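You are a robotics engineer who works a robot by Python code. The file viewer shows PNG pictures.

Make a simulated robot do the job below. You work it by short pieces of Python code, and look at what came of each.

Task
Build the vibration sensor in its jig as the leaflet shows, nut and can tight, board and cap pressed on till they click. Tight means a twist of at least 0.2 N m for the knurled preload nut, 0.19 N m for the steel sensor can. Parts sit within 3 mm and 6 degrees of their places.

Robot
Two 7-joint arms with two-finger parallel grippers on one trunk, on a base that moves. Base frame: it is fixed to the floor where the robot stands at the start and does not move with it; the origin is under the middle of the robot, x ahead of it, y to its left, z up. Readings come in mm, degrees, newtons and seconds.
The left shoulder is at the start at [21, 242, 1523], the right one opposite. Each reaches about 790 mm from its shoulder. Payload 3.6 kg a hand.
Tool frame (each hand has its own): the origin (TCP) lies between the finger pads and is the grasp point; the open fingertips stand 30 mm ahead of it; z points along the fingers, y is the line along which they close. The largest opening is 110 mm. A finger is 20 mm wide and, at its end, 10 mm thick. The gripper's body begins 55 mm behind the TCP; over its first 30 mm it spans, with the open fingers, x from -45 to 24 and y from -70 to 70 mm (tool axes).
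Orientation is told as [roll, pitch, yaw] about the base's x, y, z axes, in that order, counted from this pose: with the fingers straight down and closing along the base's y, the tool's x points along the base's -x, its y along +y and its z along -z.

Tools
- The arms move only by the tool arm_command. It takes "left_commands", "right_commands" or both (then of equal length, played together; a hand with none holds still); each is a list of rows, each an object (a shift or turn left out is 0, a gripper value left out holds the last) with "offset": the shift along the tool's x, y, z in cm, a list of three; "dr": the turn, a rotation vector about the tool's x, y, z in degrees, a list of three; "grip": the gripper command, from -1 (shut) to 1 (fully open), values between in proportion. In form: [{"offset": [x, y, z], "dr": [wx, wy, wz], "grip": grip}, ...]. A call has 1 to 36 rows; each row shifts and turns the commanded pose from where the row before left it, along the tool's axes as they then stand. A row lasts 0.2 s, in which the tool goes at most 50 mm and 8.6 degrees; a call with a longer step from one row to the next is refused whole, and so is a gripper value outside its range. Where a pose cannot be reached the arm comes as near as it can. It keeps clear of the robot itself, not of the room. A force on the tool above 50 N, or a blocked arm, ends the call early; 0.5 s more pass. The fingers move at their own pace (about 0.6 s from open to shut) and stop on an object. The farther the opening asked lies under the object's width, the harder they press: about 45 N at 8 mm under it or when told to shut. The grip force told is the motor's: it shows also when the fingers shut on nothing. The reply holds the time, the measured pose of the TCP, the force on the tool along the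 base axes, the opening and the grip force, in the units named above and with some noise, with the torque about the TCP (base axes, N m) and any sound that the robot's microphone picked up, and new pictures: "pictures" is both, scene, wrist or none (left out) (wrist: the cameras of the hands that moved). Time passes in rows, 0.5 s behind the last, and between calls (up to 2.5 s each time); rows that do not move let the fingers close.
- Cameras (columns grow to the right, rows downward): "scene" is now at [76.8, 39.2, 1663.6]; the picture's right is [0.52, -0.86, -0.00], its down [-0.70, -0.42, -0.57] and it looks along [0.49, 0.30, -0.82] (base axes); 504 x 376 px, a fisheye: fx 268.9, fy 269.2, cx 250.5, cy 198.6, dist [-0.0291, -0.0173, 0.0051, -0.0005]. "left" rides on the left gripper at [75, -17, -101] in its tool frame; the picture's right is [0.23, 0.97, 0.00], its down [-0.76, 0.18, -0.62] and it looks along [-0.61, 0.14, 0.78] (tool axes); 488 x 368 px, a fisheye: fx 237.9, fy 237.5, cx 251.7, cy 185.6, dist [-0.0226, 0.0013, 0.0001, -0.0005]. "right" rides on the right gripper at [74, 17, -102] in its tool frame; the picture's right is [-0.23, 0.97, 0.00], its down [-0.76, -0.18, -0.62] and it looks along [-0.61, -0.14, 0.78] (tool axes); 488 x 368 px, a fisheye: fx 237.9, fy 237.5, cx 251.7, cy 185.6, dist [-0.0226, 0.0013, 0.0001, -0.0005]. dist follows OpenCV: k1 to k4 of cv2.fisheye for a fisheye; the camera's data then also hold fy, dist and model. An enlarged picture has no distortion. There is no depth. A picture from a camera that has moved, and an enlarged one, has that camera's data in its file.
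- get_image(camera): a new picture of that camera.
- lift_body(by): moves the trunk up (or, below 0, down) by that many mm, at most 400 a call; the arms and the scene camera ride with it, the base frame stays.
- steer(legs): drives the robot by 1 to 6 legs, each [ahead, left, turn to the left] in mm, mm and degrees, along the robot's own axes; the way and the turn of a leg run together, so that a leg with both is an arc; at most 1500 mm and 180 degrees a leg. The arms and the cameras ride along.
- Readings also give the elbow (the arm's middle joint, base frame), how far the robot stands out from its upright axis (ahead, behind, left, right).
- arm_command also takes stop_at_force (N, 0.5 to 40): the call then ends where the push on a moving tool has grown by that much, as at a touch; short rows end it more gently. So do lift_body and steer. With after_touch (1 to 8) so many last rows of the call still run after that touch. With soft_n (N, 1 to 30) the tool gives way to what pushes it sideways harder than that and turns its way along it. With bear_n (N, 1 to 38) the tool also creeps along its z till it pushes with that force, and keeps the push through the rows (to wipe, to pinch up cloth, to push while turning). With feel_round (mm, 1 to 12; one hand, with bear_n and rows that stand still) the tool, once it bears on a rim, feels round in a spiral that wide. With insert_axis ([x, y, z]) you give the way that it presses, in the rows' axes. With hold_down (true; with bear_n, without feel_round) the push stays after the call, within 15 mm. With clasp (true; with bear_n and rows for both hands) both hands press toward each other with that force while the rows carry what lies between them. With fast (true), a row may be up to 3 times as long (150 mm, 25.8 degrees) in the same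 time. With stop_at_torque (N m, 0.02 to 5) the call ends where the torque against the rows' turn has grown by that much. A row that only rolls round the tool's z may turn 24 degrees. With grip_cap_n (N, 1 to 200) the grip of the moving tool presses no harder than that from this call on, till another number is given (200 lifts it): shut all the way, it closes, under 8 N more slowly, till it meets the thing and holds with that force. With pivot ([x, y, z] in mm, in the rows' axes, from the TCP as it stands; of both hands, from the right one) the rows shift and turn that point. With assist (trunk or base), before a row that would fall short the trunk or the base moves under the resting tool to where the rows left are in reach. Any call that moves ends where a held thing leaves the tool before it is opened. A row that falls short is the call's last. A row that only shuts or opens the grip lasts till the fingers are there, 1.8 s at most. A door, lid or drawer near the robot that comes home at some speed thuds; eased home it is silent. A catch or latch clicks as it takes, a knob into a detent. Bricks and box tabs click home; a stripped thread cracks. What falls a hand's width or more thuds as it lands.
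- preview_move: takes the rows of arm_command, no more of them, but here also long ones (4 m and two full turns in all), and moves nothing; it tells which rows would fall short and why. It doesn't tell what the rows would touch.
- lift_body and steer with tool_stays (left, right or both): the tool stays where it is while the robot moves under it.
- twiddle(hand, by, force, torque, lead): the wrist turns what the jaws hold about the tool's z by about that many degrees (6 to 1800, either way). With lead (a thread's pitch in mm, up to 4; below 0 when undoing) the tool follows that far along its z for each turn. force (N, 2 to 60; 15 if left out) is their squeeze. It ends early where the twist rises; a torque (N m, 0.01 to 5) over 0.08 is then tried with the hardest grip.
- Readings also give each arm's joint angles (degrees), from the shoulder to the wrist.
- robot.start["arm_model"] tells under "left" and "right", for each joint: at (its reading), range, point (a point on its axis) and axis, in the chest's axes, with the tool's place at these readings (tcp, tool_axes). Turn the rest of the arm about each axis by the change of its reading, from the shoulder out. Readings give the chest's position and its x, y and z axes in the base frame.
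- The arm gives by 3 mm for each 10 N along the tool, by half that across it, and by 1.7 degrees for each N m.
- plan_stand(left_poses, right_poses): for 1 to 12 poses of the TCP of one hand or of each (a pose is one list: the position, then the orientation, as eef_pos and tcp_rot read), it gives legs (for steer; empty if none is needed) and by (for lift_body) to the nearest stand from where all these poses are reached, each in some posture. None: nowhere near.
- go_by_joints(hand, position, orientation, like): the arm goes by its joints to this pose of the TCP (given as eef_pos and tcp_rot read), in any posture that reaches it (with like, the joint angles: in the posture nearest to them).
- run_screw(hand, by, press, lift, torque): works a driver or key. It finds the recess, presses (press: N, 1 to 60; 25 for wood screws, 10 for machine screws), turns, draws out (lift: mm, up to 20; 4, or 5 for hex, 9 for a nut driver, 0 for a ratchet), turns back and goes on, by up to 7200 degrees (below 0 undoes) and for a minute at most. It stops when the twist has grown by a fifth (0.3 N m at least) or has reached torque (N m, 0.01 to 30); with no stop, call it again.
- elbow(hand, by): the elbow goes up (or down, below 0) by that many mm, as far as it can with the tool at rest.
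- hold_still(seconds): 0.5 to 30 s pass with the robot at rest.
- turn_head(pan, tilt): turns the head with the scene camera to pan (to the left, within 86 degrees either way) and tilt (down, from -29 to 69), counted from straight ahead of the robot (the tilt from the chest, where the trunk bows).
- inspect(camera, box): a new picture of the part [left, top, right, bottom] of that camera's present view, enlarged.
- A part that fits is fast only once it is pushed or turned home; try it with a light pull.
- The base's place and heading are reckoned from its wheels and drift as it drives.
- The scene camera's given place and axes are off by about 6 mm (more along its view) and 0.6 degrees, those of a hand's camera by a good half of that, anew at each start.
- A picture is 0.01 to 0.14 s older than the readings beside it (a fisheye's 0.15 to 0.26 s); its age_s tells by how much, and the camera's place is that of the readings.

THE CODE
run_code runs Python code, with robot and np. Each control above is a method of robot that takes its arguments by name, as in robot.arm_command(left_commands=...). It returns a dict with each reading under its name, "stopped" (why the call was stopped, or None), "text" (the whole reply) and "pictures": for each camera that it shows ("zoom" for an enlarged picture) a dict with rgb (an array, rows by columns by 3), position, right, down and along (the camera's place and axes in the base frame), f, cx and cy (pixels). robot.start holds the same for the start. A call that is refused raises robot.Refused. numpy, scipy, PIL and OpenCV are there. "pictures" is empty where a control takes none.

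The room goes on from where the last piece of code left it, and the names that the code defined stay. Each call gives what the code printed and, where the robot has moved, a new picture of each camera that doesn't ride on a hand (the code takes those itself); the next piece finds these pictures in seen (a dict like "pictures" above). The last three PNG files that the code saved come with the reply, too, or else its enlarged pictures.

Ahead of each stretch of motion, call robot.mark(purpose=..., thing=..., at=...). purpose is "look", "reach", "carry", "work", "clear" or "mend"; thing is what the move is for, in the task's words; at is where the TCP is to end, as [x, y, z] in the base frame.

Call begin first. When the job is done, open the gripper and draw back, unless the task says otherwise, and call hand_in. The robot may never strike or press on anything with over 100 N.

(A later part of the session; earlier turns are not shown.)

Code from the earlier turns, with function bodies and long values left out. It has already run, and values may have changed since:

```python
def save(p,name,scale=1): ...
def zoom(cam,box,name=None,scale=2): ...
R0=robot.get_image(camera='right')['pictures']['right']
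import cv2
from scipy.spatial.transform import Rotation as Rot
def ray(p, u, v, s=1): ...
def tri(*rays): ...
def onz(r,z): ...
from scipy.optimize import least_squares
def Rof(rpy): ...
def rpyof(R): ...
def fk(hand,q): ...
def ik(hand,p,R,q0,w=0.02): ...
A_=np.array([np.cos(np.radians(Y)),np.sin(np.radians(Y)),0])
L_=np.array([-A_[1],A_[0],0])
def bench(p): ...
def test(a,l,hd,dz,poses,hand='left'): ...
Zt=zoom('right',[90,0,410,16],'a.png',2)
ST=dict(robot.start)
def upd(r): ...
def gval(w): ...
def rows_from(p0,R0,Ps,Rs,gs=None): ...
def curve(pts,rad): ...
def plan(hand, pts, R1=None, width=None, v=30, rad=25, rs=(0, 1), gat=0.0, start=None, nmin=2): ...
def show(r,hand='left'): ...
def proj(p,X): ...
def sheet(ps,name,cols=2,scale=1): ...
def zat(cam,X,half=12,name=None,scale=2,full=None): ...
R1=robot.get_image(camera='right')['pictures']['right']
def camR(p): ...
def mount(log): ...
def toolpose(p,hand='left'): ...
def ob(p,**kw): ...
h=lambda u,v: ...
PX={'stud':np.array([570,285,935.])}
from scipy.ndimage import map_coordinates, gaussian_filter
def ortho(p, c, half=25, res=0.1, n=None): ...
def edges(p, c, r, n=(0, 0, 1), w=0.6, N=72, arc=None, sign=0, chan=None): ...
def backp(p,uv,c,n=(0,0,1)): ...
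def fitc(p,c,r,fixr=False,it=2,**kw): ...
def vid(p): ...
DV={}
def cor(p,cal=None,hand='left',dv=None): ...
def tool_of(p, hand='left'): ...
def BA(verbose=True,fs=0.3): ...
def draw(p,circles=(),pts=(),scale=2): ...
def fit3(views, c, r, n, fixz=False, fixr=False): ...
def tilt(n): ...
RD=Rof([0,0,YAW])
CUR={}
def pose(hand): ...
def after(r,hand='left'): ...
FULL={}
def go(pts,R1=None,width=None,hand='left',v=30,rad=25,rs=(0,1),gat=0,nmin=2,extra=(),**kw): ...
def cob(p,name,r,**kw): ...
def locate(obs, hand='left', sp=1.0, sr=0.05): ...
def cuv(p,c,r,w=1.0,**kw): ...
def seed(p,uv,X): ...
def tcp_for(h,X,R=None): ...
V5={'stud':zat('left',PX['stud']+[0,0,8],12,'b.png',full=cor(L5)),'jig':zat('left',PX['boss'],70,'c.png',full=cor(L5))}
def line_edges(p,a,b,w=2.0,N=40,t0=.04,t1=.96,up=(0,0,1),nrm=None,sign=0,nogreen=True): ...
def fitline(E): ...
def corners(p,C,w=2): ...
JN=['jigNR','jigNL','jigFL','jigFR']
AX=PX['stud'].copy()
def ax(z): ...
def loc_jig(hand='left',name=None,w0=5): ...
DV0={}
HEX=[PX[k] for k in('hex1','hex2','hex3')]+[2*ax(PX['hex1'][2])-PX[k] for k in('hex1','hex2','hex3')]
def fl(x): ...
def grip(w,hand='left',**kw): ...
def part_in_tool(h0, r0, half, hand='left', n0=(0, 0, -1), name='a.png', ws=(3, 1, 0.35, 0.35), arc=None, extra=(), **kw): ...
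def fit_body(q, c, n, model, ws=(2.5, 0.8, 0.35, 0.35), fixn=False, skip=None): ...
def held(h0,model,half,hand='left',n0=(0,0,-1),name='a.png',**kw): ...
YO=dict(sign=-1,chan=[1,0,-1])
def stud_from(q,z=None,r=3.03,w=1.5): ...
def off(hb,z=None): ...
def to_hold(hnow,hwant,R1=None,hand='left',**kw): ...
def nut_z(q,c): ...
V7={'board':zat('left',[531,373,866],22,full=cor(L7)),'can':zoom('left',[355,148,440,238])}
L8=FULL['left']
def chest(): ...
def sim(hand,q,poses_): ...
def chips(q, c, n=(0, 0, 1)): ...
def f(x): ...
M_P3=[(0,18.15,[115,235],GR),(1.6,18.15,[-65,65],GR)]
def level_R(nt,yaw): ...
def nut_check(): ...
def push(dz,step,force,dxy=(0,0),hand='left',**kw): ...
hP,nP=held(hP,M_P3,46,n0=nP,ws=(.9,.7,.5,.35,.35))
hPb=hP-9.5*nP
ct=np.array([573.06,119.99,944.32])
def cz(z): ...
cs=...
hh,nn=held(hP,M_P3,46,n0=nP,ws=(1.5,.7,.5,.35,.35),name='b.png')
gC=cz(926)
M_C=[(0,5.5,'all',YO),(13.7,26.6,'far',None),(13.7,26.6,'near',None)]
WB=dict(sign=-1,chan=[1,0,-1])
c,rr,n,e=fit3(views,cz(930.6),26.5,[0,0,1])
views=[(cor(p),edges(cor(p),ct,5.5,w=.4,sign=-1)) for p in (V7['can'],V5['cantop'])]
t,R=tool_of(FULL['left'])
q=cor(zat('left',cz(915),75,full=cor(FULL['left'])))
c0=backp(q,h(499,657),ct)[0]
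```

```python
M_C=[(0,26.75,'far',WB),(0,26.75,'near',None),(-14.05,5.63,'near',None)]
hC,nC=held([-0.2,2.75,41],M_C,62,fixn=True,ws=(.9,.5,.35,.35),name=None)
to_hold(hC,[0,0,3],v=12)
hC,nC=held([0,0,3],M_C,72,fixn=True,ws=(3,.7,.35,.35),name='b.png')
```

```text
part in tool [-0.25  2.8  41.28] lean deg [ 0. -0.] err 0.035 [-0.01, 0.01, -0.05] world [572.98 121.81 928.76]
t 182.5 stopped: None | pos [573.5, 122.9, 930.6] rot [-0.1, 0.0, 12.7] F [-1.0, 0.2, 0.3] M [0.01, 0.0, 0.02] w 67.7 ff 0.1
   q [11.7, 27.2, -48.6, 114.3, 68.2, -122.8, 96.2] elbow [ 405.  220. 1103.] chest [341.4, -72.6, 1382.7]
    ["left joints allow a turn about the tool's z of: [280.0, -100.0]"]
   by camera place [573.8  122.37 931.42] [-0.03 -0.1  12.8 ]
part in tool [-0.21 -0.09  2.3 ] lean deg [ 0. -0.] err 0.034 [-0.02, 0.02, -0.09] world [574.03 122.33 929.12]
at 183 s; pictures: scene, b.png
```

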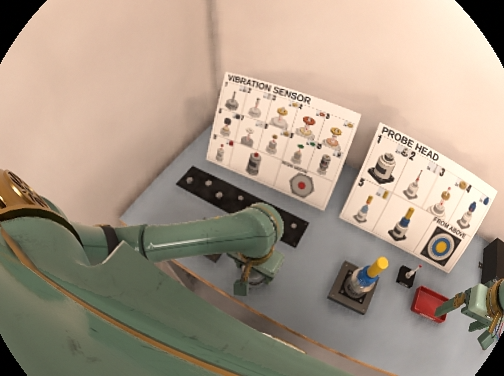

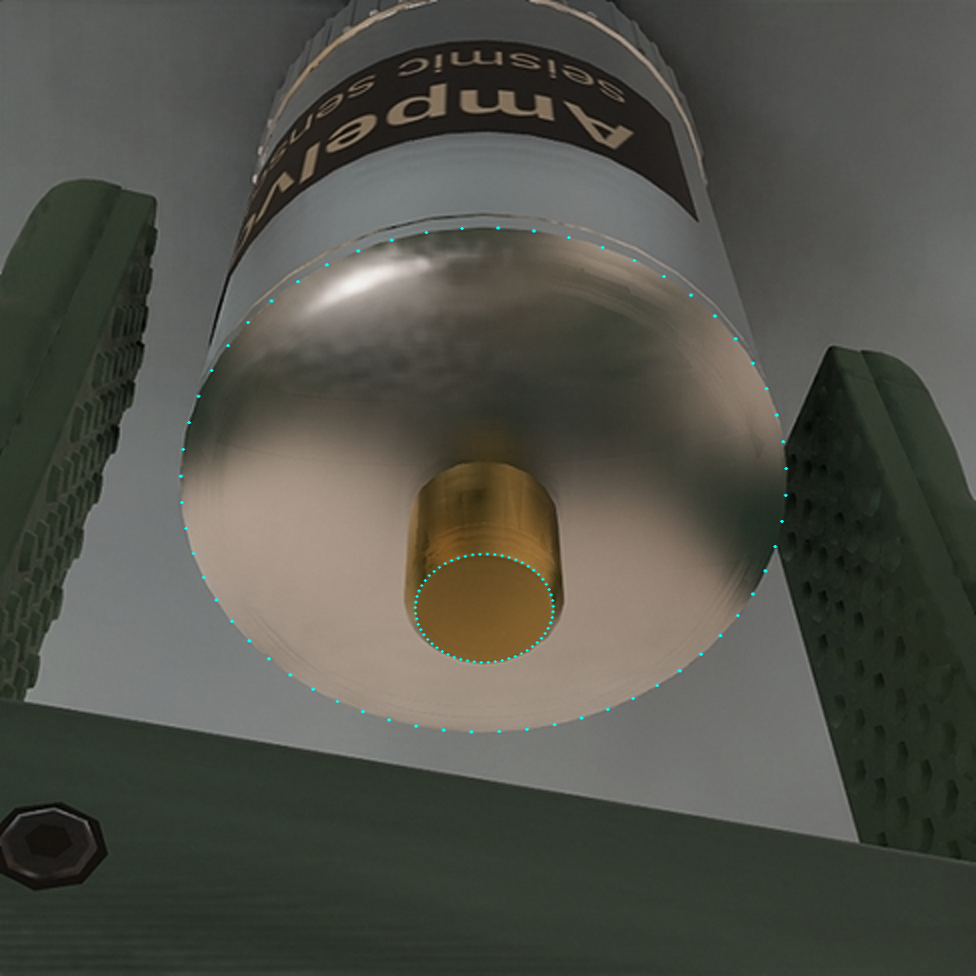

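```python
def knurl(hC,name=None):
    t,R=tool_of(FULL['left']); c=t+R@(hC+[0,0,60.5]); q=cor(zat('left',c,44,full=cor(FULL['left']))); d=q['position']-c; az=np.degrees(np.arctan2(d[1],d[0]))
    cc,rr,e,n=fitc(q,c,26.8,fixr=True,w=1.2,arc=[az-70,az+70],sign=1,N=120)
    print('knurl ring in tool',R.T@(cc-t),round(e,3))
    if name: save(draw(q,[(cc,26.8)]),name)
    return R.T@(cc-t)
k0=knurl(hC); hC0=hC.copy()
grip(0,grip_cap_n=30)
assert 50<ST['left_grip_width']<55
hC,nC=held(hC,M_C,72,fixn=True,ws=(1.5,.7,.35,.35),name=None); k1=knurl(hC)
R=CUR['left'][1]; t=np.array([572.9,120.35,930.5])-R@hC; CUR['left']=(t,R)
hCb=hC+[0,0,74]; T=tcp_for(hCb,ax(946))
robot.mark(purpose='carry',thing='steel sensor can',at=fl(tcp_for(hCb,ax(880))))
r=go([[t[0],t[1],T[2]+14],T+[0,0,14],T],RD,rad=50,v=32)
loc_jig(name='c.png')
hC,nC=held(hC,M_C,72,fixn=True,ws=(.7,.5,.35,.35)); k1=knurl(hC,'b.png')
lean=((k1-hC)-(k0-hC0))[:2]/60.5; print('lean change deg',np.degrees(lean)); hCb=hC+74*np.r_[lean,1]; d=off(hCb,942)
```

```text
knurl ring in tool [-0.04 -0.02 62.8 ] 0.039
t 184.2 stopped: None | pos [574.7, 121.4, 931.3] rot [-0.1, 0.1, 12.7] F [0.3, -0.2, 0.7] M [-0.05, -0.03, -0.01] w 52.1 ff 27.3
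   q [11.8, 27.0, -48.6, 114.4, 68.4, -123.2, 96.5] elbow [ 405.  223. 1103.] chest [341.5, -72.5, 1382.7]
    ['left_mean force: [-0.31, -0.23, 0.05]', 'right_mean force: [0.19, 0.01, 0.01]', "left joints allow a turn about the tool's z of: [280.0, -100.0]"]
   by camera place [572.64 123.04 931.97] [ 0.01 -0.12 12.79]
part in tool [-0.33 -0.78  2.32] lean deg [ 0. -0.] err 0.104 [0.01, -0.02, 0.06] world [573.14 122.36 929.65]
knurl ring in tool [-1.23  0.41 62.82] 0.061
t 187.4 stopped: None | pos [569.2, 284.4, 1021.8] rot [-0.1, 0.1, 12.7] F [-0.3, -0.6, -2.3] M [0.03, -0.03, 0.01] w 52.1 ff 27.6
   q [8.8, 49.8, -24.8, 124.2, 93.4, -125.9, 86.1] elbow [ 390.  327. 1178.] chest [341.4, -72.3, 1382.8]
    ["left joints allow a turn about the tool's z of: [260.0, -80.0]"]
   by camera place [ 567.51  285.02 1022.1 ] [-0.03  0.07 12.81]
jig fit: shift [-1.04 -0.31  0.11 -0.01 -0.05 -0.13] n [60, 53, 34, 60] p80 0.21 tool [ 566.64  284.54 1022.26] [-0.05  0.02 12.68]
part in tool [-0.81 -0.73  3.19] lean deg [ 0. -0.] err 0.122 [0.09, -0.02, 0.03] world [ 567.59  284.   1019.07]
knurl ring in tool [-1.46  0.53 63.69] 0.099
lean change deg [-0.77  1.13]
OFFSET from axis / height [0.55 3.39 3.06]
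at 187 s; pictures: scene, c.png, a.png, b.png
```

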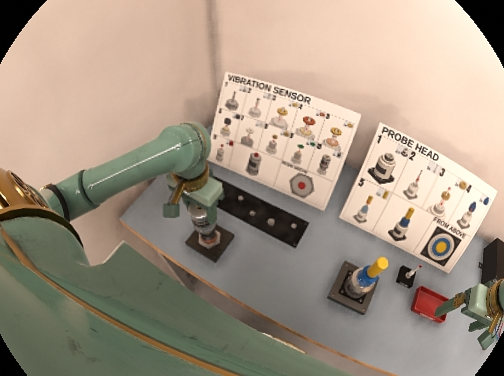

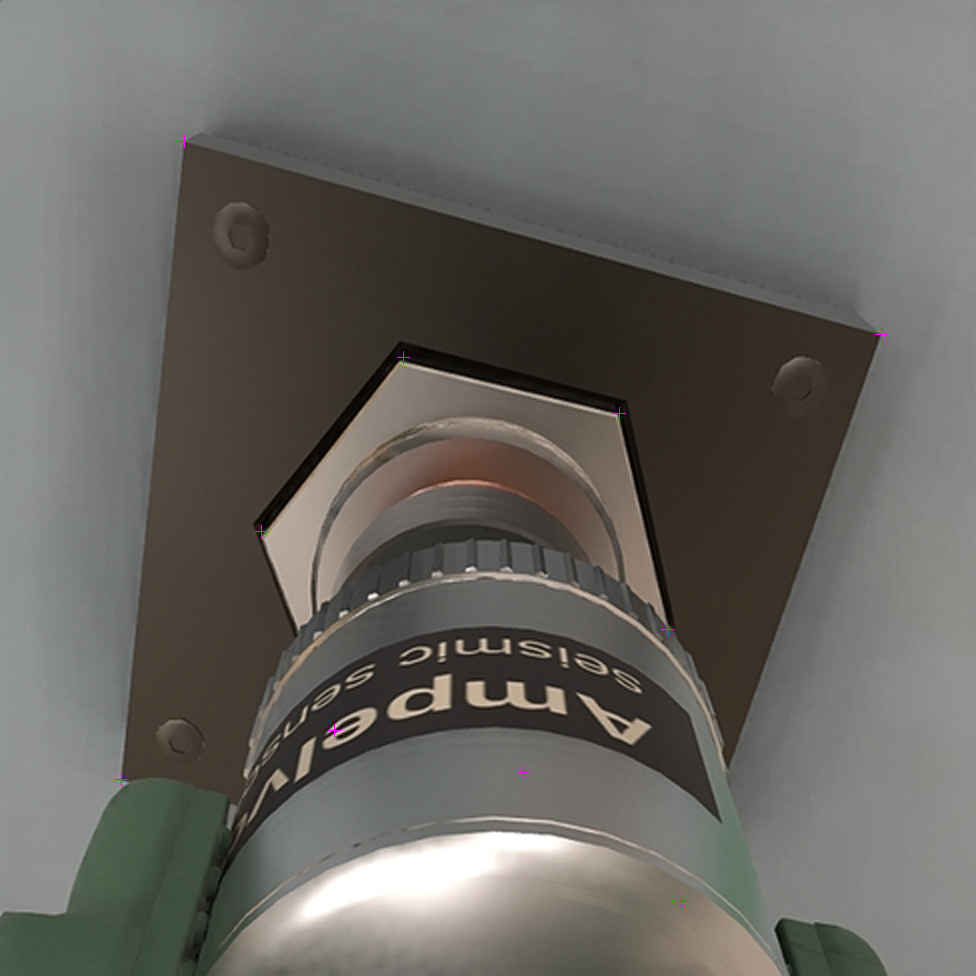

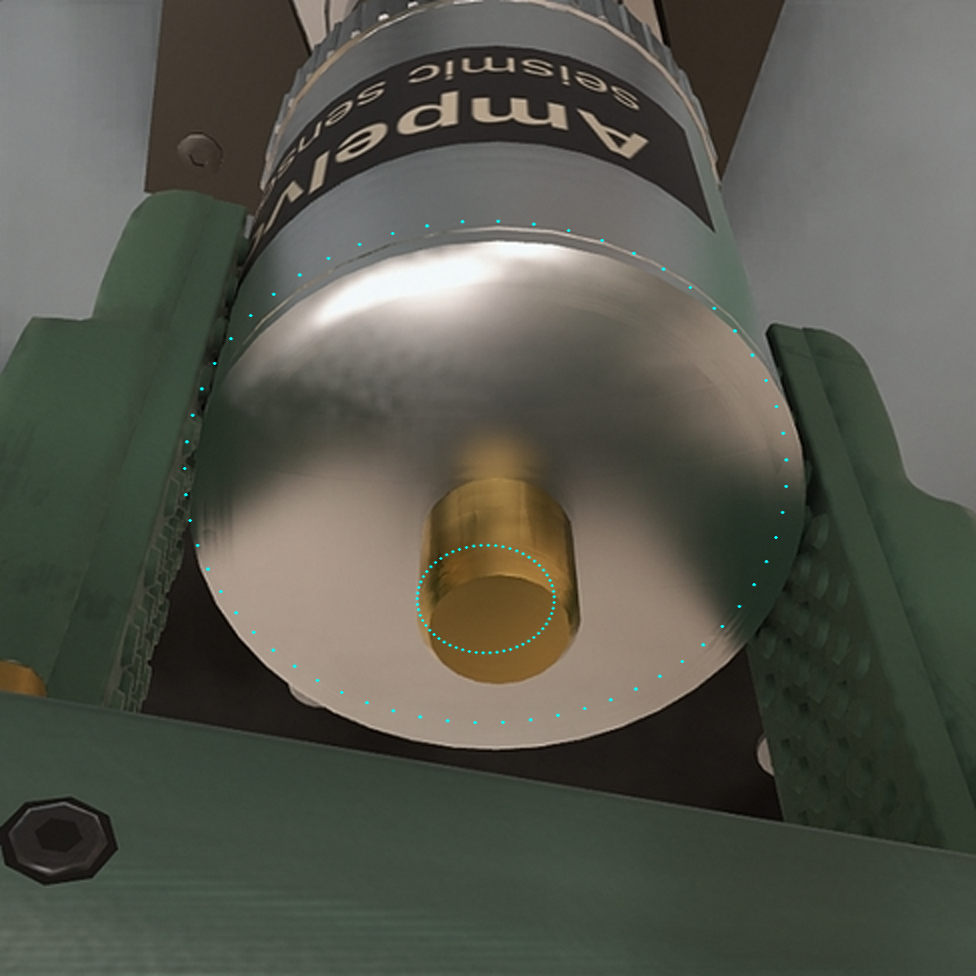

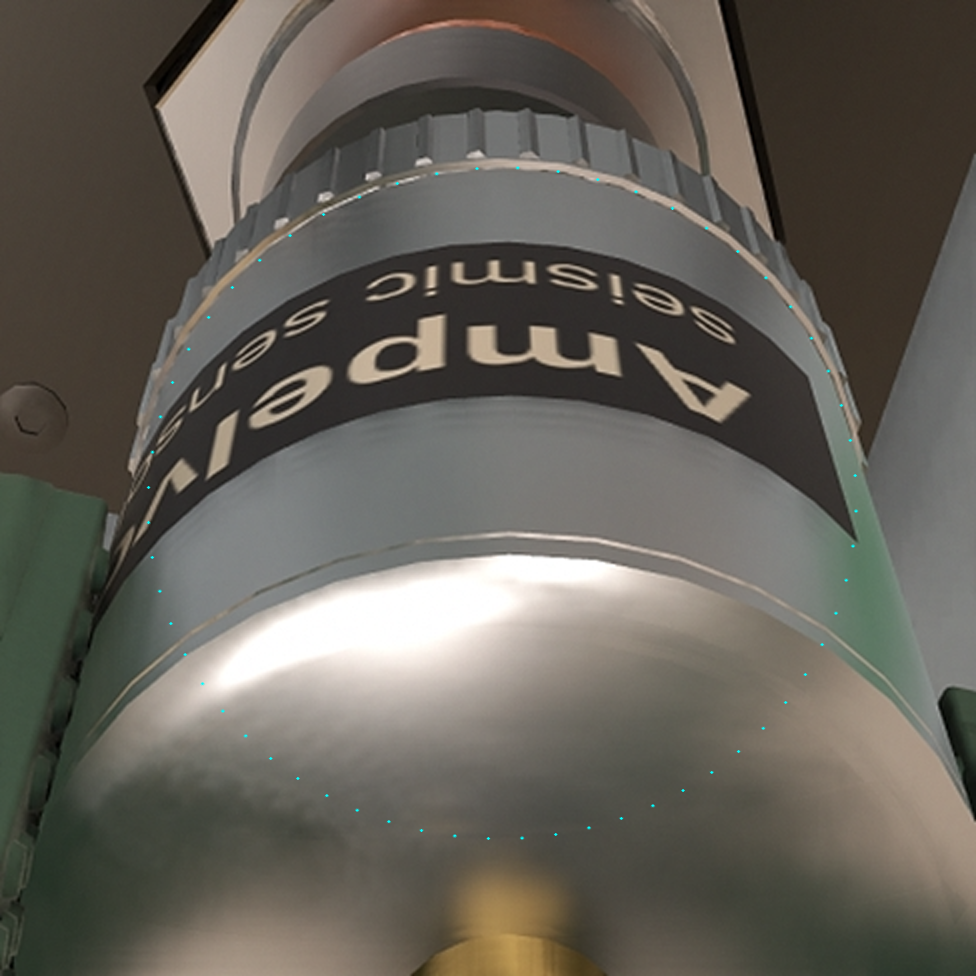

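```python
t,R=tool_of(FULL['left']); q=cor(zat('left',t+R@np.array([-0.33,-0.78,2.32]),72,full=cor(FULL['left'])))
c0=backp(q,h(499.5,629),t+R@np.array([0,0,1.3-14.05]))[0]; h0=R.T@(c0-t)+[0,0,14.05]; print(h0)
M_C2=[(0,26.75,[125,235],None),(0,26.75,[-50,50],None),(-14.05,5.63,'all',None)]
hC,nC=held(h0,M_C2,72,fixn=True,ws=(.6,.4,.3,.3)); k1=knurl(hC,'b.png')
lean=((k1-hC)-(k0-hC0))[:2]/60.5; print('lean change deg',np.degrees(lean)); hCb=hC+74*np.r_[lean,1]; d=off(hCb,942)
```

```text
[-2.02  0.75  1.3 ]
part in tool [-0.52  0.25 -0.76] lean deg [ 0. -0.] err 0.03 [-0.14, 0.01, -0.0] world [ 567.09  284.9  1023.02]
knurl ring in tool [-0.41  0.09 59.74] 0.055
lean change deg [-0.06 -0.22]
OFFSET from axis / height [-0.47  2.39  7.02]
at 187 s; pictures: a.png, b.png
```

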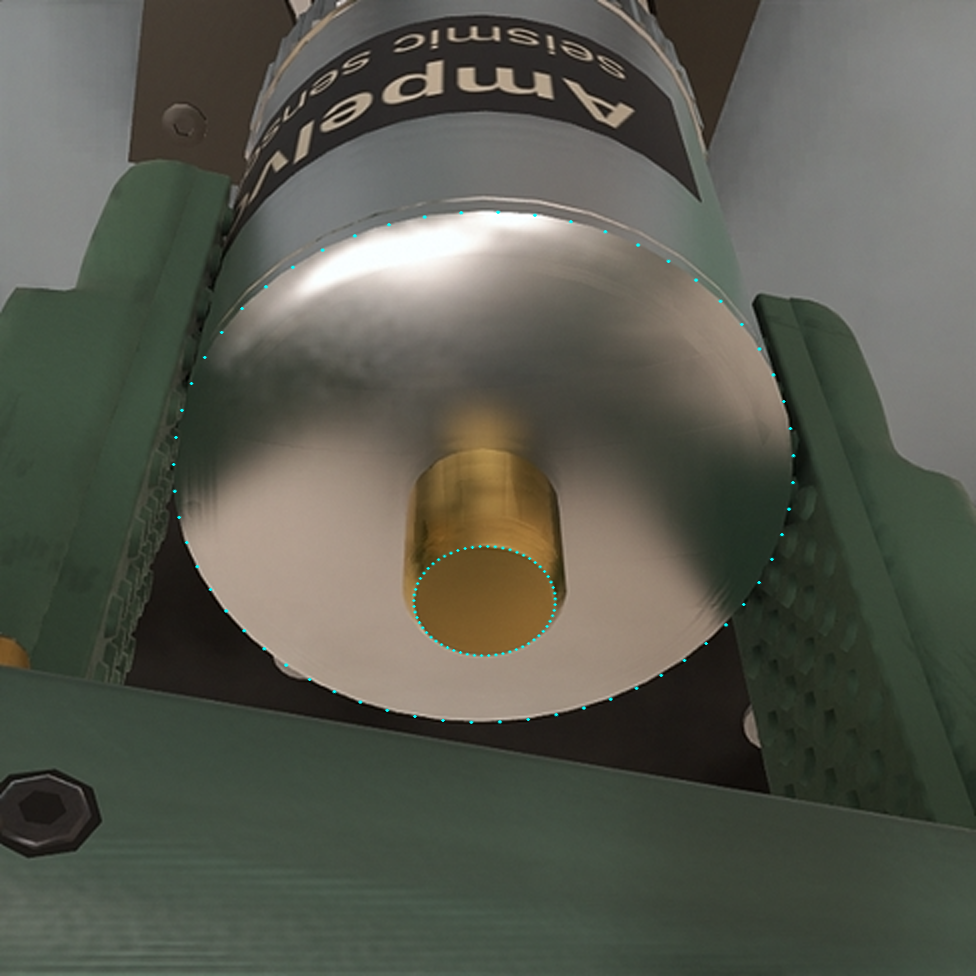

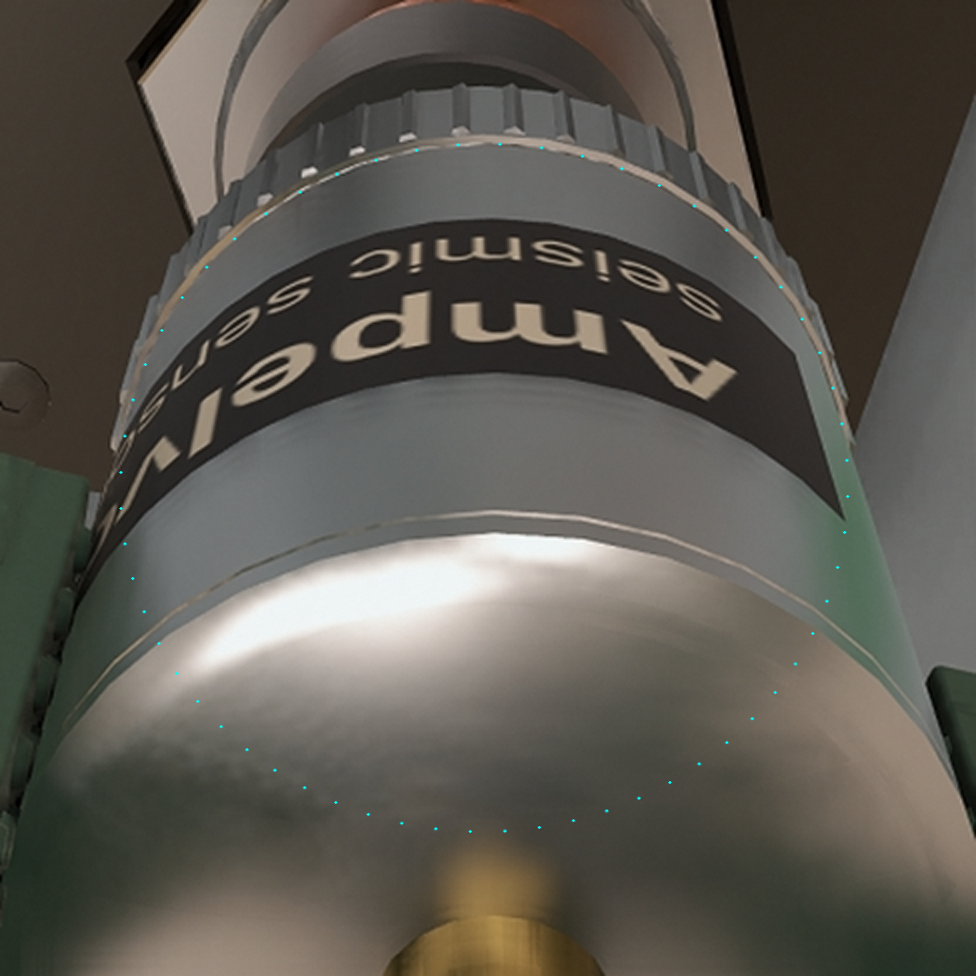

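```python
hCb=np.array([-0.55,0.1,73.3])
r=go([tcp_for(hCb,ax(943)),tcp_for(hCb,ax(890))],RD,v=11,rad=3)
loc_jig(); d=off(hCb,884.7)
assert np.hypot(*d[:2])<2 and d[2]>0.5
R=CUR['left'][1]
r=go([tcp_for(hCb,ax(min(886.5,883.7+d[2])),R),tcp_for(hCb,ax(875),R)],R,v=2.5,rad=.5,stop_at_force=5)
loc_jig(name='b.png'); d=off(hCb,874.9)
hC,nC=held(hC,M_C2,72,fixn=True,ws=(.6,.4,.3,.3))
zat('scene',ax(900),12,'c.png')
```

```text
t 189.6 stopped: None | pos [569.1, 284.0, 963.1] rot [0.0, 0.1, 12.7] F [0.6, 0.3, -2.9] M [-0.01, 0.03, 0.01] w 52.1 ff 26.6
   q [3.6, 43.3, -24.5, 116.2, 79.3, -117.4, 74.6] elbow [ 367.  303. 1149.] chest [341.5, -72.4, 1382.9]
    ["left joints allow a turn about the tool's z of: [250.0, -100.0]"]
   by camera place [569.55 281.48 962.24] [-0.02  0.12 12.78]
jig fit: shift [-10.85  -0.4   -2.09   0.4   -2.69  -0.02] n [60, 42, 35, 59] p80 0.87 tool [563.62 281.78 963.6 ] [-0.23 -2.6  12.76]
OFFSET from axis / height [-0.24  0.26  5.7 ]
t 191.4 stopped: stopped in row 6 (left hand): the force on the tool changed by as much as was asked; the commanded pose now lies on the row's line, as far along as the tool got | pos [568.5, 282.2, 955.9] rot [0.1, 0.1, 12.8] F [-0.2, -0.7, -2.0] M [0.07, 0.03, -0.01] w 52.1 ff 26.8
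   q [3.2, 42.8, -24.8, 115.4, 77.7, -116.2, 73.5] elbow [ 367.  299. 1146.] chest [341.3, -72.6, 1382.9]
    ["left joints allow a turn about the tool's z of: [250.0, -130.0]", "stopped in row 6 (left hand): the force on the tool changed by as much as was asked; the commanded pose now lies on the row's line, as far along as the tool got"]
   by camera place [566.86 281.47 955.61] [ 0.23  0.04 12.8 ]
jig fit: shift [ 0.19  0.22 -0.9  -0.01  0.06 -0.09] n [60, 47, 26, 54] p80 0.17 tool [566.99 281.56 954.63] [ 0.23  0.11 12.71]
OFFSET from axis / height [-0.38 -0.14  6.43]
part in tool [-0.45  0.24 -0.91] lean deg [ 0. -0.] err 0.03 [-0.11, 0.01, -0.0] world [567.37 281.89 955.54]
at 191 s; pictures: scene, b.png, a.png, c.png
```

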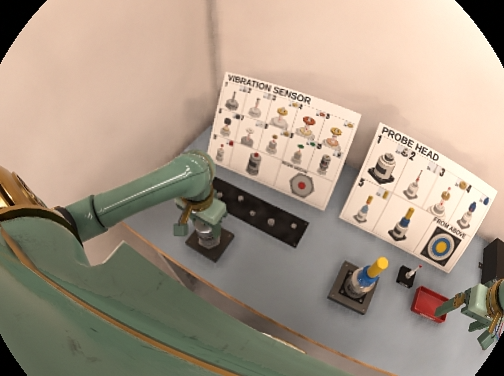

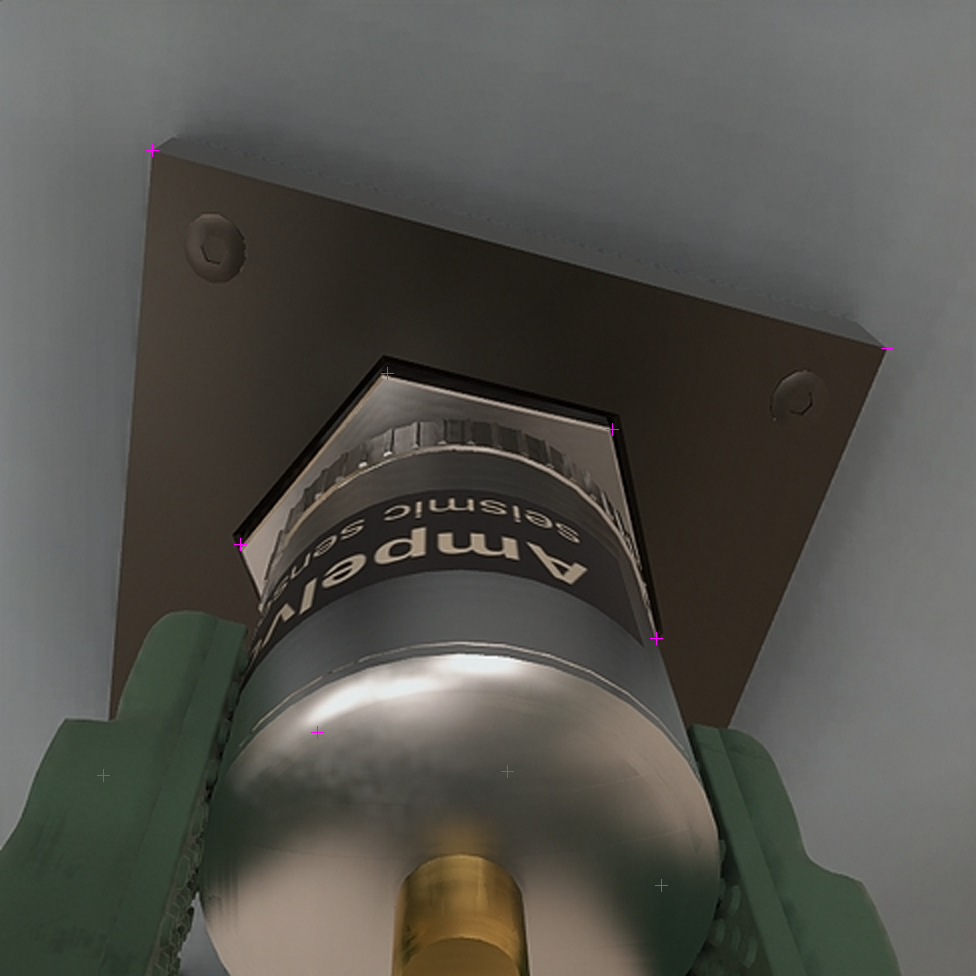

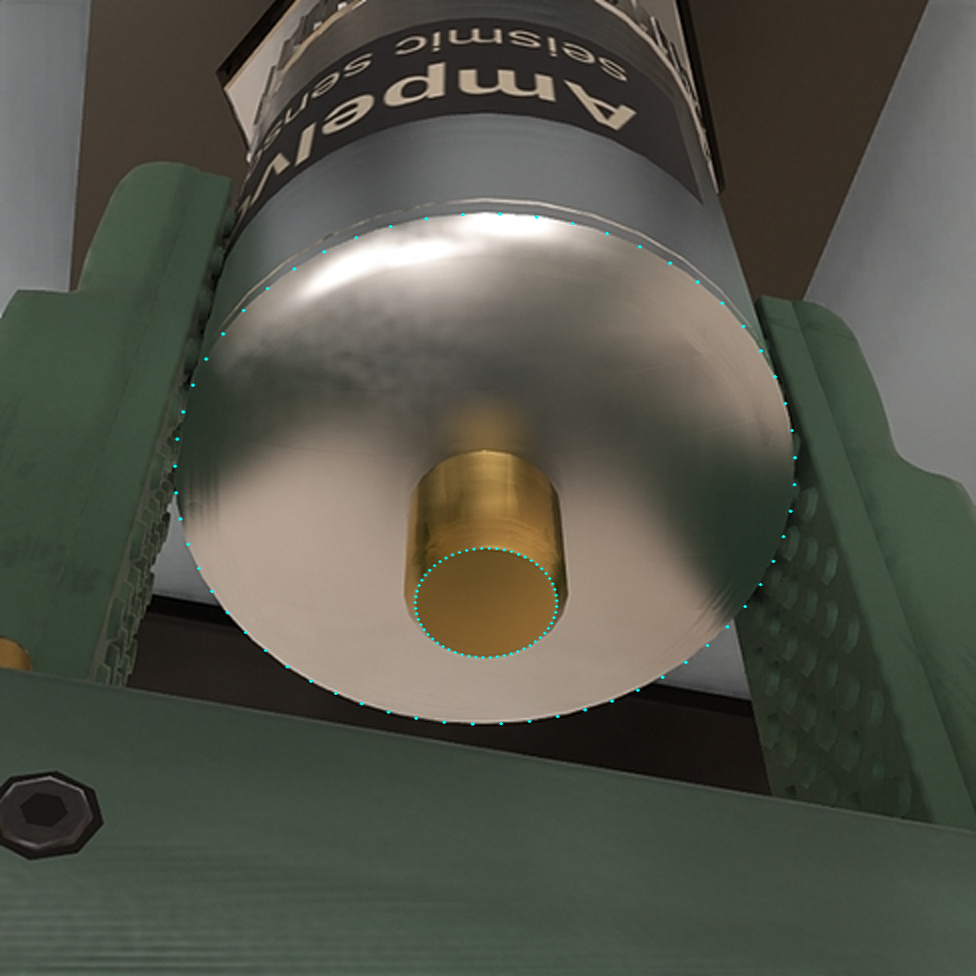

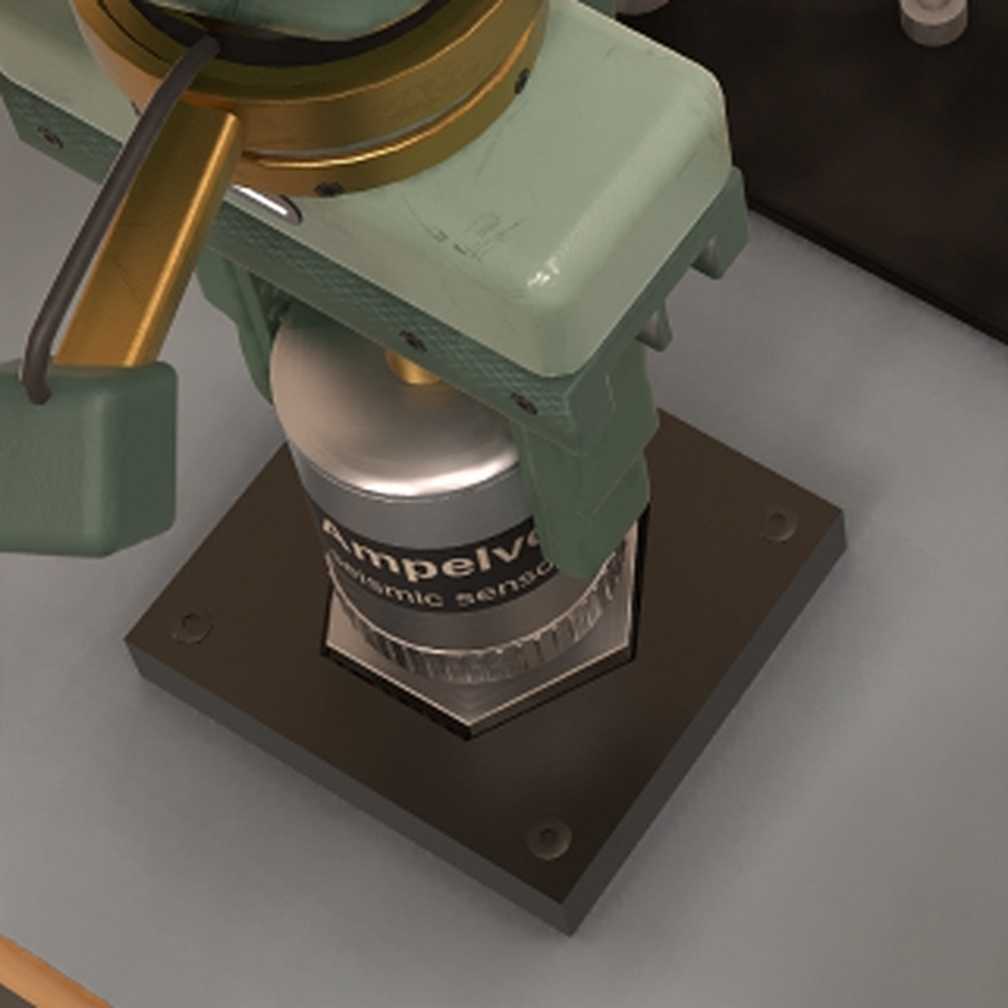

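```python
robot.mark(purpose='work',thing='steel sensor can',at=fl(tcp_for(hCb,ax(875))))
r=after(robot.twiddle(hand='left',by=1800,force=15,torque=0.26,lead=1.75)); print(r['stands out'])
save(FULL['left'],'b.png',2)
zat('scene',ax(900),12,'c.png')
```

```text
t 237.2 stopped: the twist at the wrist rose to the torque asked for | pos [569.2, 281.3, 950.3] rot [0.0, -0.1, -102.4] F [-0.2, 0.5, 0.0] M [0.02, 0.03, -0.03] w 66.7 ff 0.2
   q [30.2, 60.1, -64.5, 114.5, 78.2, -89.6, -36.1] elbow [ 432.  352. 1229.] chest [341.4, -72.5, 1382.9]
    ['left_mean force: [-0.47, 0.11, -0.01]', 'right_mean force: [0.01, 0.11, 0.26]', 'fingers rolled: 1071.0', 'strokes: 8']
   by camera place [567.58 280.31 950.81] [   0.14   -0.05 -102.58]
[385.0, 299.0, 572.0, 600.0]
at 237 s; pictures: scene, b.png, c.png
```

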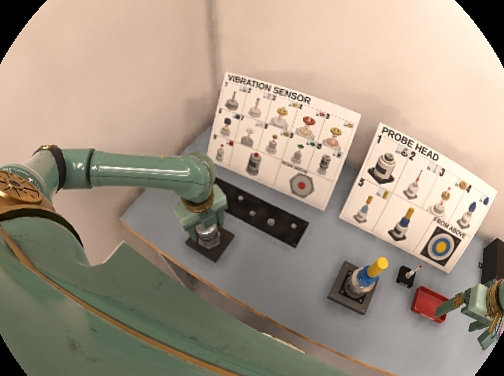

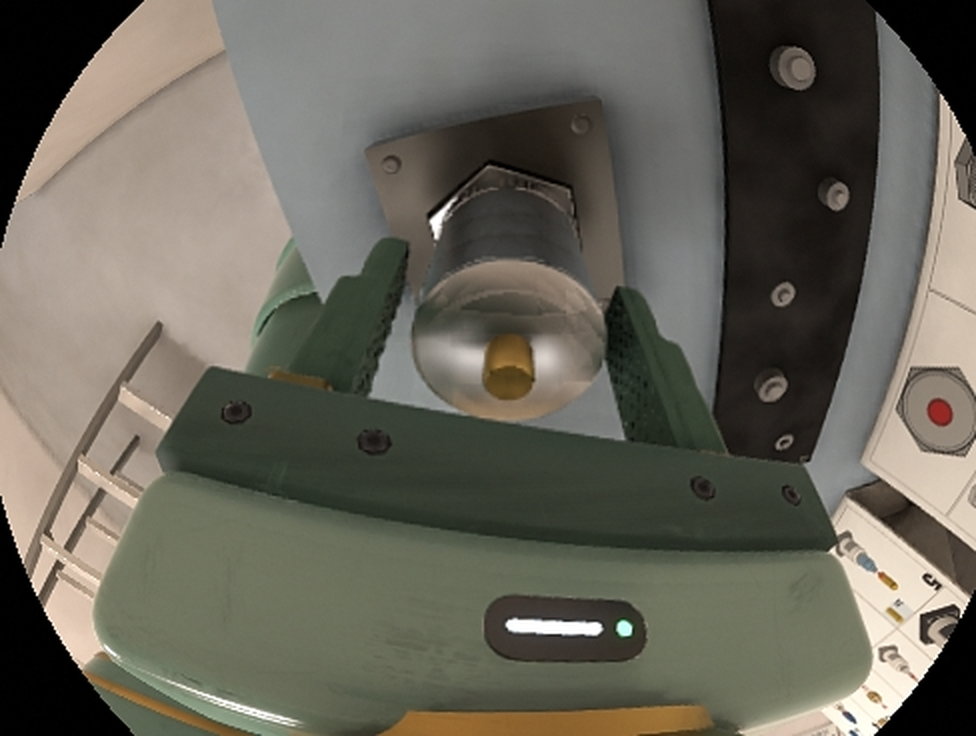

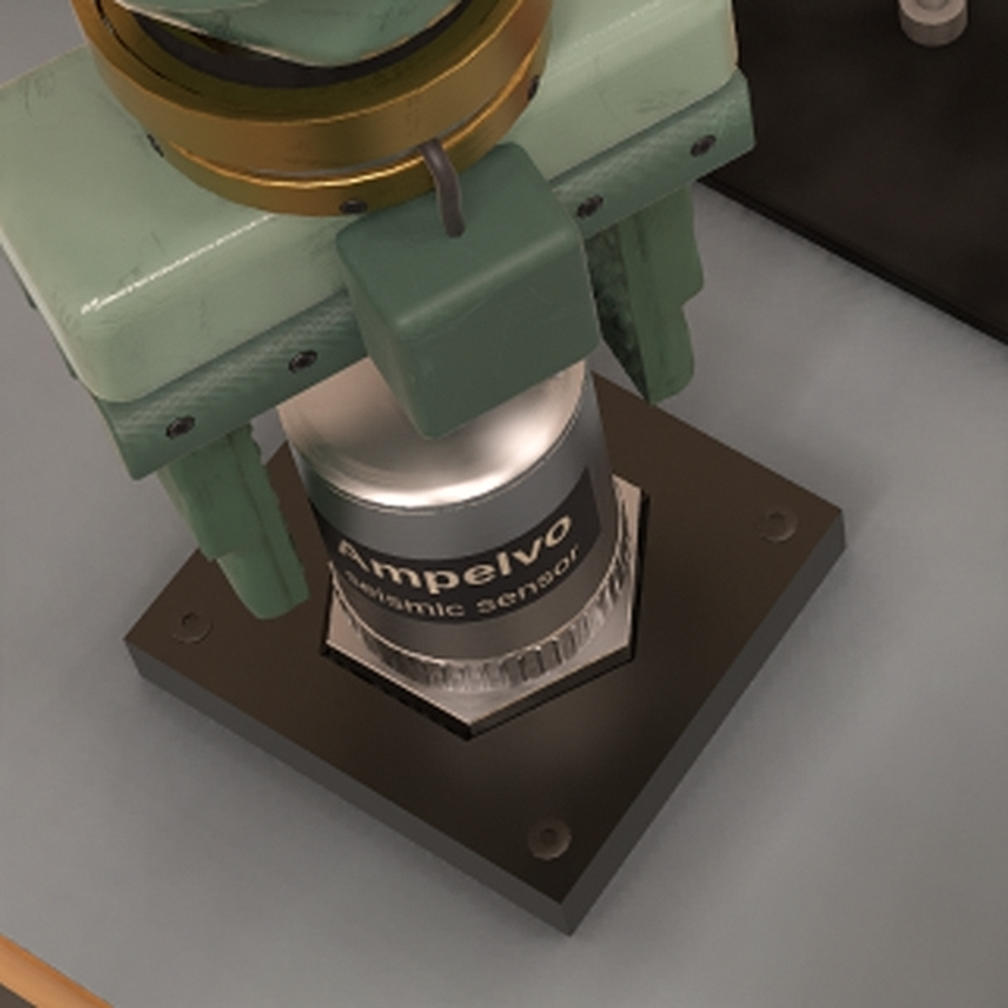

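```python
def loc_jig(hand='left',name=None,w0=5,blockers=True):
    full=FULL[hand]; C=[PX[n] for n in JN]; DV[vid(full)]=DV0.get(hand,np.zeros(6)).copy(); d0=DV[vid(full)].copy()
    uv=proj(cor(full,hand=hand),np.array(C)); lo=np.maximum(uv.min(0)-8,0); hi=np.minimum(uv.max(0)+8,[488,368])
    p=zoom(hand,[lo[0],lo[1],hi[0],hi[1]]); p0=p; p=dict(p); p['rgb']=p['rgb'].copy()
    a=np.linspace(0,6.28,40); hull=np.concatenate([proj(cor(p,hand=hand),ax(z)+30*np.stack([np.cos(a),np.sin(a),0*a],1)) for z in(875,951)])
    cv2.fillPoly(p['rgb'],[cv2.convexHull(hull.astype(np.int32))],(0,255,0))
    rgb=gaussian_filter(p['rgb'].astype(float),(1,1,0)); br=np.clip((rgb[...,0]-rgb[...,2])/(rgb[...,0]+rgb[...,2]+1)*600+100,0,255)
    green=rgb[...,1]>1.12*np.maximum(rgb[...,0],rgb[...,2]*.95)+4
    pb=dict(p); pb['rgb']=np.stack([np.where(green,0,br),np.where(green,255,br),br],2)
    for src,w in((pb,w0),(p,1.0),(p,0.6)):
        Es={i:line_edges(cor(src,hand=hand),C[i],C[(i+1)%4],w=w,N=60,t0=.02,t1=.98,sign=1 if src is pb else 0) for i in range(4)}
        def f(dv):
            q=cor(p,hand=hand,dv=dv); out=[]
            for i,E in Es.items():
                a,b=proj(q,np.array([C[i],C[(i+1)%4]])); n=np.array([b[1]-a[1],a[0]-b[0]]); n/=np.linalg.norm(n)
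                out+=list((E-a)@n/0.8)
            out=np.array(out); out=np.sign(out)*np.sqrt(2*(np.sqrt(1+out**2)-1))
            return np.r_[out,(dv-d0)[:3]/1.5,(dv-d0)[3:]/0.1]
        s=least_squares(f,DV[vid(p)]); DV[vid(p)]=s.x
    CUR[hand]=tool_of(p,hand)
    print('jig fit: shift',s.x,'n',[len(E) for E in Es.values()],'p80',round(np.percentile(abs(s.fun[:-6]),80)*.8,2),'tool',CUR[hand][0],rpyof(CUR[hand][1]))
    if name: save(draw(cor(p0,hand=hand),pts=C+HEX),name)
    return p0
loc_jig(); t,R=CUR['left']
q=cor(zat('left',ax(950),72,full=cor(FULL['left'])))
c0=onz(ray(cor(FULL['left']),509,383,2),963.3); h0=R.T@(c0-[0,0,14.05]-t)
hC,nC=held(h0,M_C2,72,ws=(.7,.5,.3,.3)); print('can rim',t+R@hC,'bottom z',(t+R@hC)[2]-74,'hex top',PX['hex1'][2],tilt(R@nC)); CANRIM=t+R@hC
R3=robot.get_image(camera='right')['pictures']['right']; S4=robot.get_image(camera='scene')['pictures']['scene']
cp=onz(ray(R1,233,258,2),865); print('cap',cp,bench(cp))
Zc=zat('right',cp,8,full=R3); Zd=zat('scene',cp,8,full=S4)
sheet([{'rgb':cv2.resize(Zc['rgb'],(504,504))},Zd],'b.png'); save(R3,'c.png',2)
```

```text
jig fit: shift [ 0.    2.75 -2.91  0.01 -0.05  0.07] n [29, 59, 54, 1] p80 0.25 tool [567.76 283.08 947.9 ] [   0.18   -0.04 -102.5 ]
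part in tool [-1.13 -0.18 -2.67] lean deg [-0.36  0.07] err 0.021 [-0.01, -0.0, 0.0] world [567.34 282.01 950.57]
can rim [567.34 282.01 950.57] bottom z 876.5714528038857 hex top 874.8053693872355 (0.3, -122.0)
cap [ 840.22 -638.38  865.  ] [ 680.73 -806.29  865.  ]
at 237 s; pictures: a.png, b.png, c.png
```

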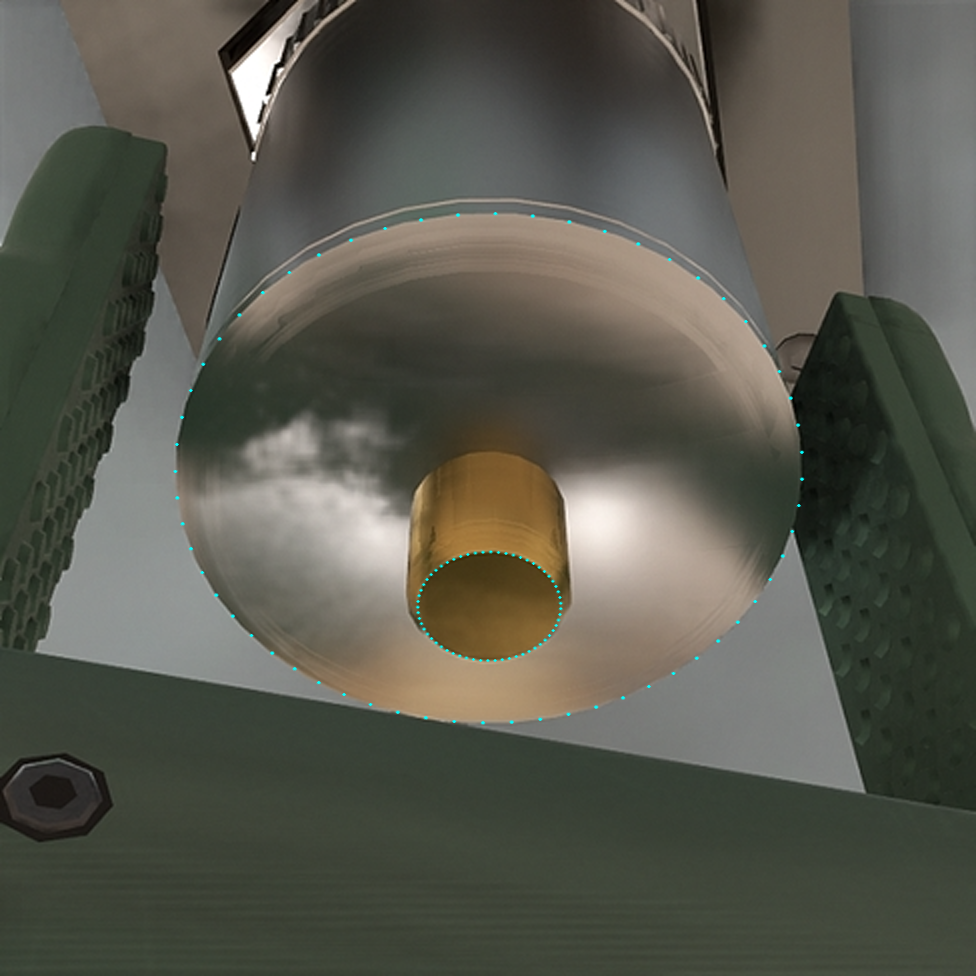

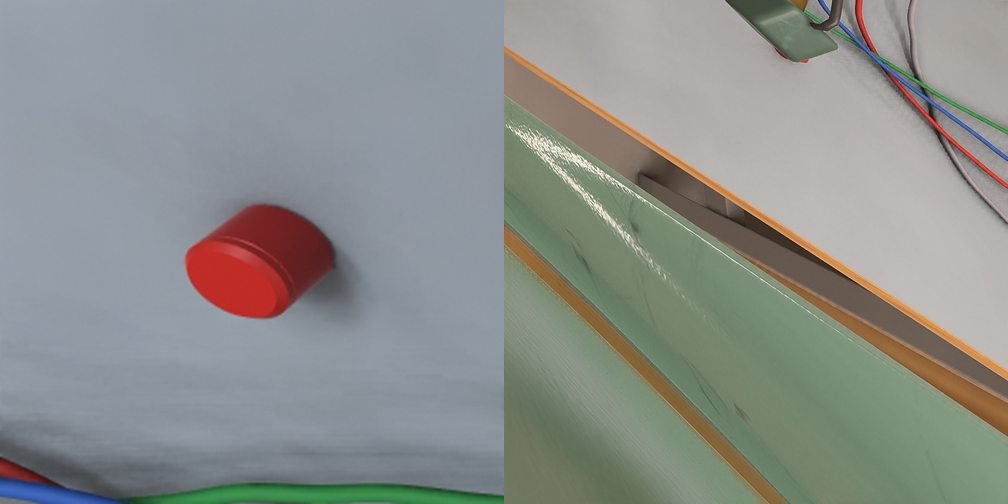

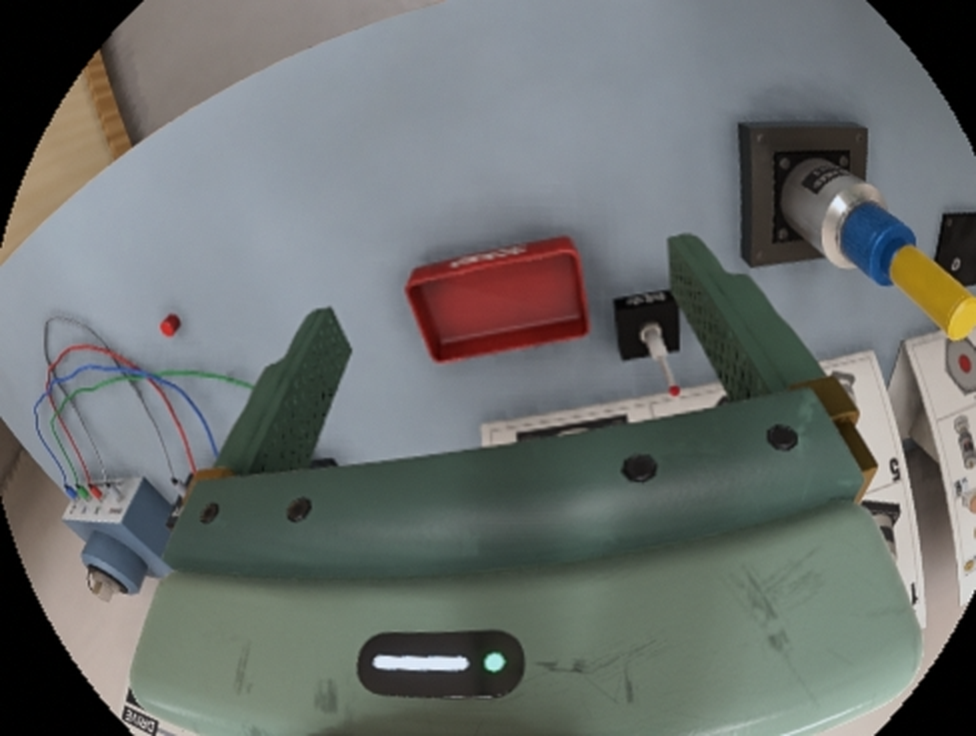

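```python
AX[:2]=CANRIM[:2]; zT=CANRIM[2]+14.05
print('column at bench height',onz(ray(Zt,170,0,2),855),onz(ray(Zt,545,0,2),855))
print('column, later view',[bench(onz(ray(cor(L8),u,v,2),800)) for u,v in[(40,135),(30,352)]])
print('crate foot',bench(onz(ray(R0,108,205,2),0)),bench(onz(ray(R0,190,320,2),0)),'bench leg',bench(onz(ray(R0,210,316,2),0)))
for z in(300,600,800): print('crate top edge if at',z,bench(onz(ray(R3,105,60,2),z)),bench(onz(ray(R1,128,25,2),z)))
CUR.pop('right',None)
rows=plan('right',[[cp[0],cp[1],1000],[cp[0],cp[1],890]],Rof([0,0,-10]),v=45)
print(robot.preview_move(right_commands=rows)['text'])
C,Rc=chest()
def sim2(hand,q,poses_,dl=0,turn=0):
    C,Rc=chest(); B=np.array([330.5,-74.2,0]); Rz=Rot.from_euler('z',turn,degrees=True).as_matrix(); C=B+dl*L_+Rz@(C-B); Rc=Rz@Rc
    for p,R in poses_:
        P0,R0_,_=fk(hand,q); P1=Rc.T@(np.array(p)-C); R1_=Rc.T@R; rv=Rot.from_matrix(R0_.T@R1_).as_rotvec()
        for u in np.linspace(0,1,8)[1:]: q,e=ik(hand,P0+u*(P1-P0),R0_@Rot.from_rotvec(rv*u).as_matrix(),q)
        print(np.round(p),np.round(q),round(e,1),'elbow',np.round(bench(Rc@fk(hand,q)[2][3]+C)))
    return q
q=sim2('right',np.array(ST['right_joint angles']),[([cp[0],cp[1],1000],Rof([0,0,-10])),([cp[0],cp[1],890],Rof([0,0,-10])),(700*A_-200*L_+[0,0,1110],Rof([0,0,0]))],dl=-100)
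q=sim2('right',q,[(ax(1080),Rof([0,0,35])),(ax(985),Rof([0,0,35]))],dl=10,turn=35)
# right fingertips, for that camera's mount
G1=zoom('right',[140,146,185,191]); G2=zoom('right',[320,108,365,153])
save(G1,'a.png',2); save(G2,'b.png',2)
```

```text
column at bench height [ 75.55 -87.64 855.  ] [119.61 101.47 855.  ]
column, later view [array([296.46, -19.43, 800.  ]), array([ 316.51, -279.9 ,  800.  ])]
crate foot [  -50.66 -1473.48     0.  ] [  530.21 -1484.14     0.  ] bench leg [  566.51 -1381.01     0.  ]
crate top edge if at 300 [  193.55 -1271.45   300.  ] [   93.39 -1290.54   300.  ]
crate top edge if at 600 [ 320.12 -993.49  600.  ] [  231.97 -1045.05   600.  ]
crate top edge if at 800 [ 404.5  -808.18  800.  ] [ 324.36 -881.39  800.  ]
right hand would fall short: row 8, 9, 10, 11 (row 8: joint 3, 7 at its end (1 is at the shoulder); short by 37.0 mm and 1.0 degrees; the last pose is in reach with the trunk moved by -150.0 mm; with assist the robot looks for a place from which the rows are in reach)
[ 840. -638. 1000.] [ 102.   71. -144.   79.  -91.   55. -169.] 8.1 elbow [ 460. -775. 1380.]
[ 840. -638.  890.] [  66.   62. -118.   63.  -90.   45. -169.] 16.8 elbow [ 484. -751. 1298.]
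[ 727.  -42. 1110.] [  91.    3. -104.   89. -117.   90. -108.] 0.0 elbow [ 651. -476. 1371.]
[ 567.  282. 1080.] [  87.   -0. -105.   79. -117.   88. -113.] 0.0 elbow [ 707. -111. 1350.]
[567. 282. 985.] [  76.   -4. -110.   68. -121.   80. -114.] 0.0 elbow [ 684. -105. 1290.]
at 237 s; pictures: scene, a.png, b.png
```

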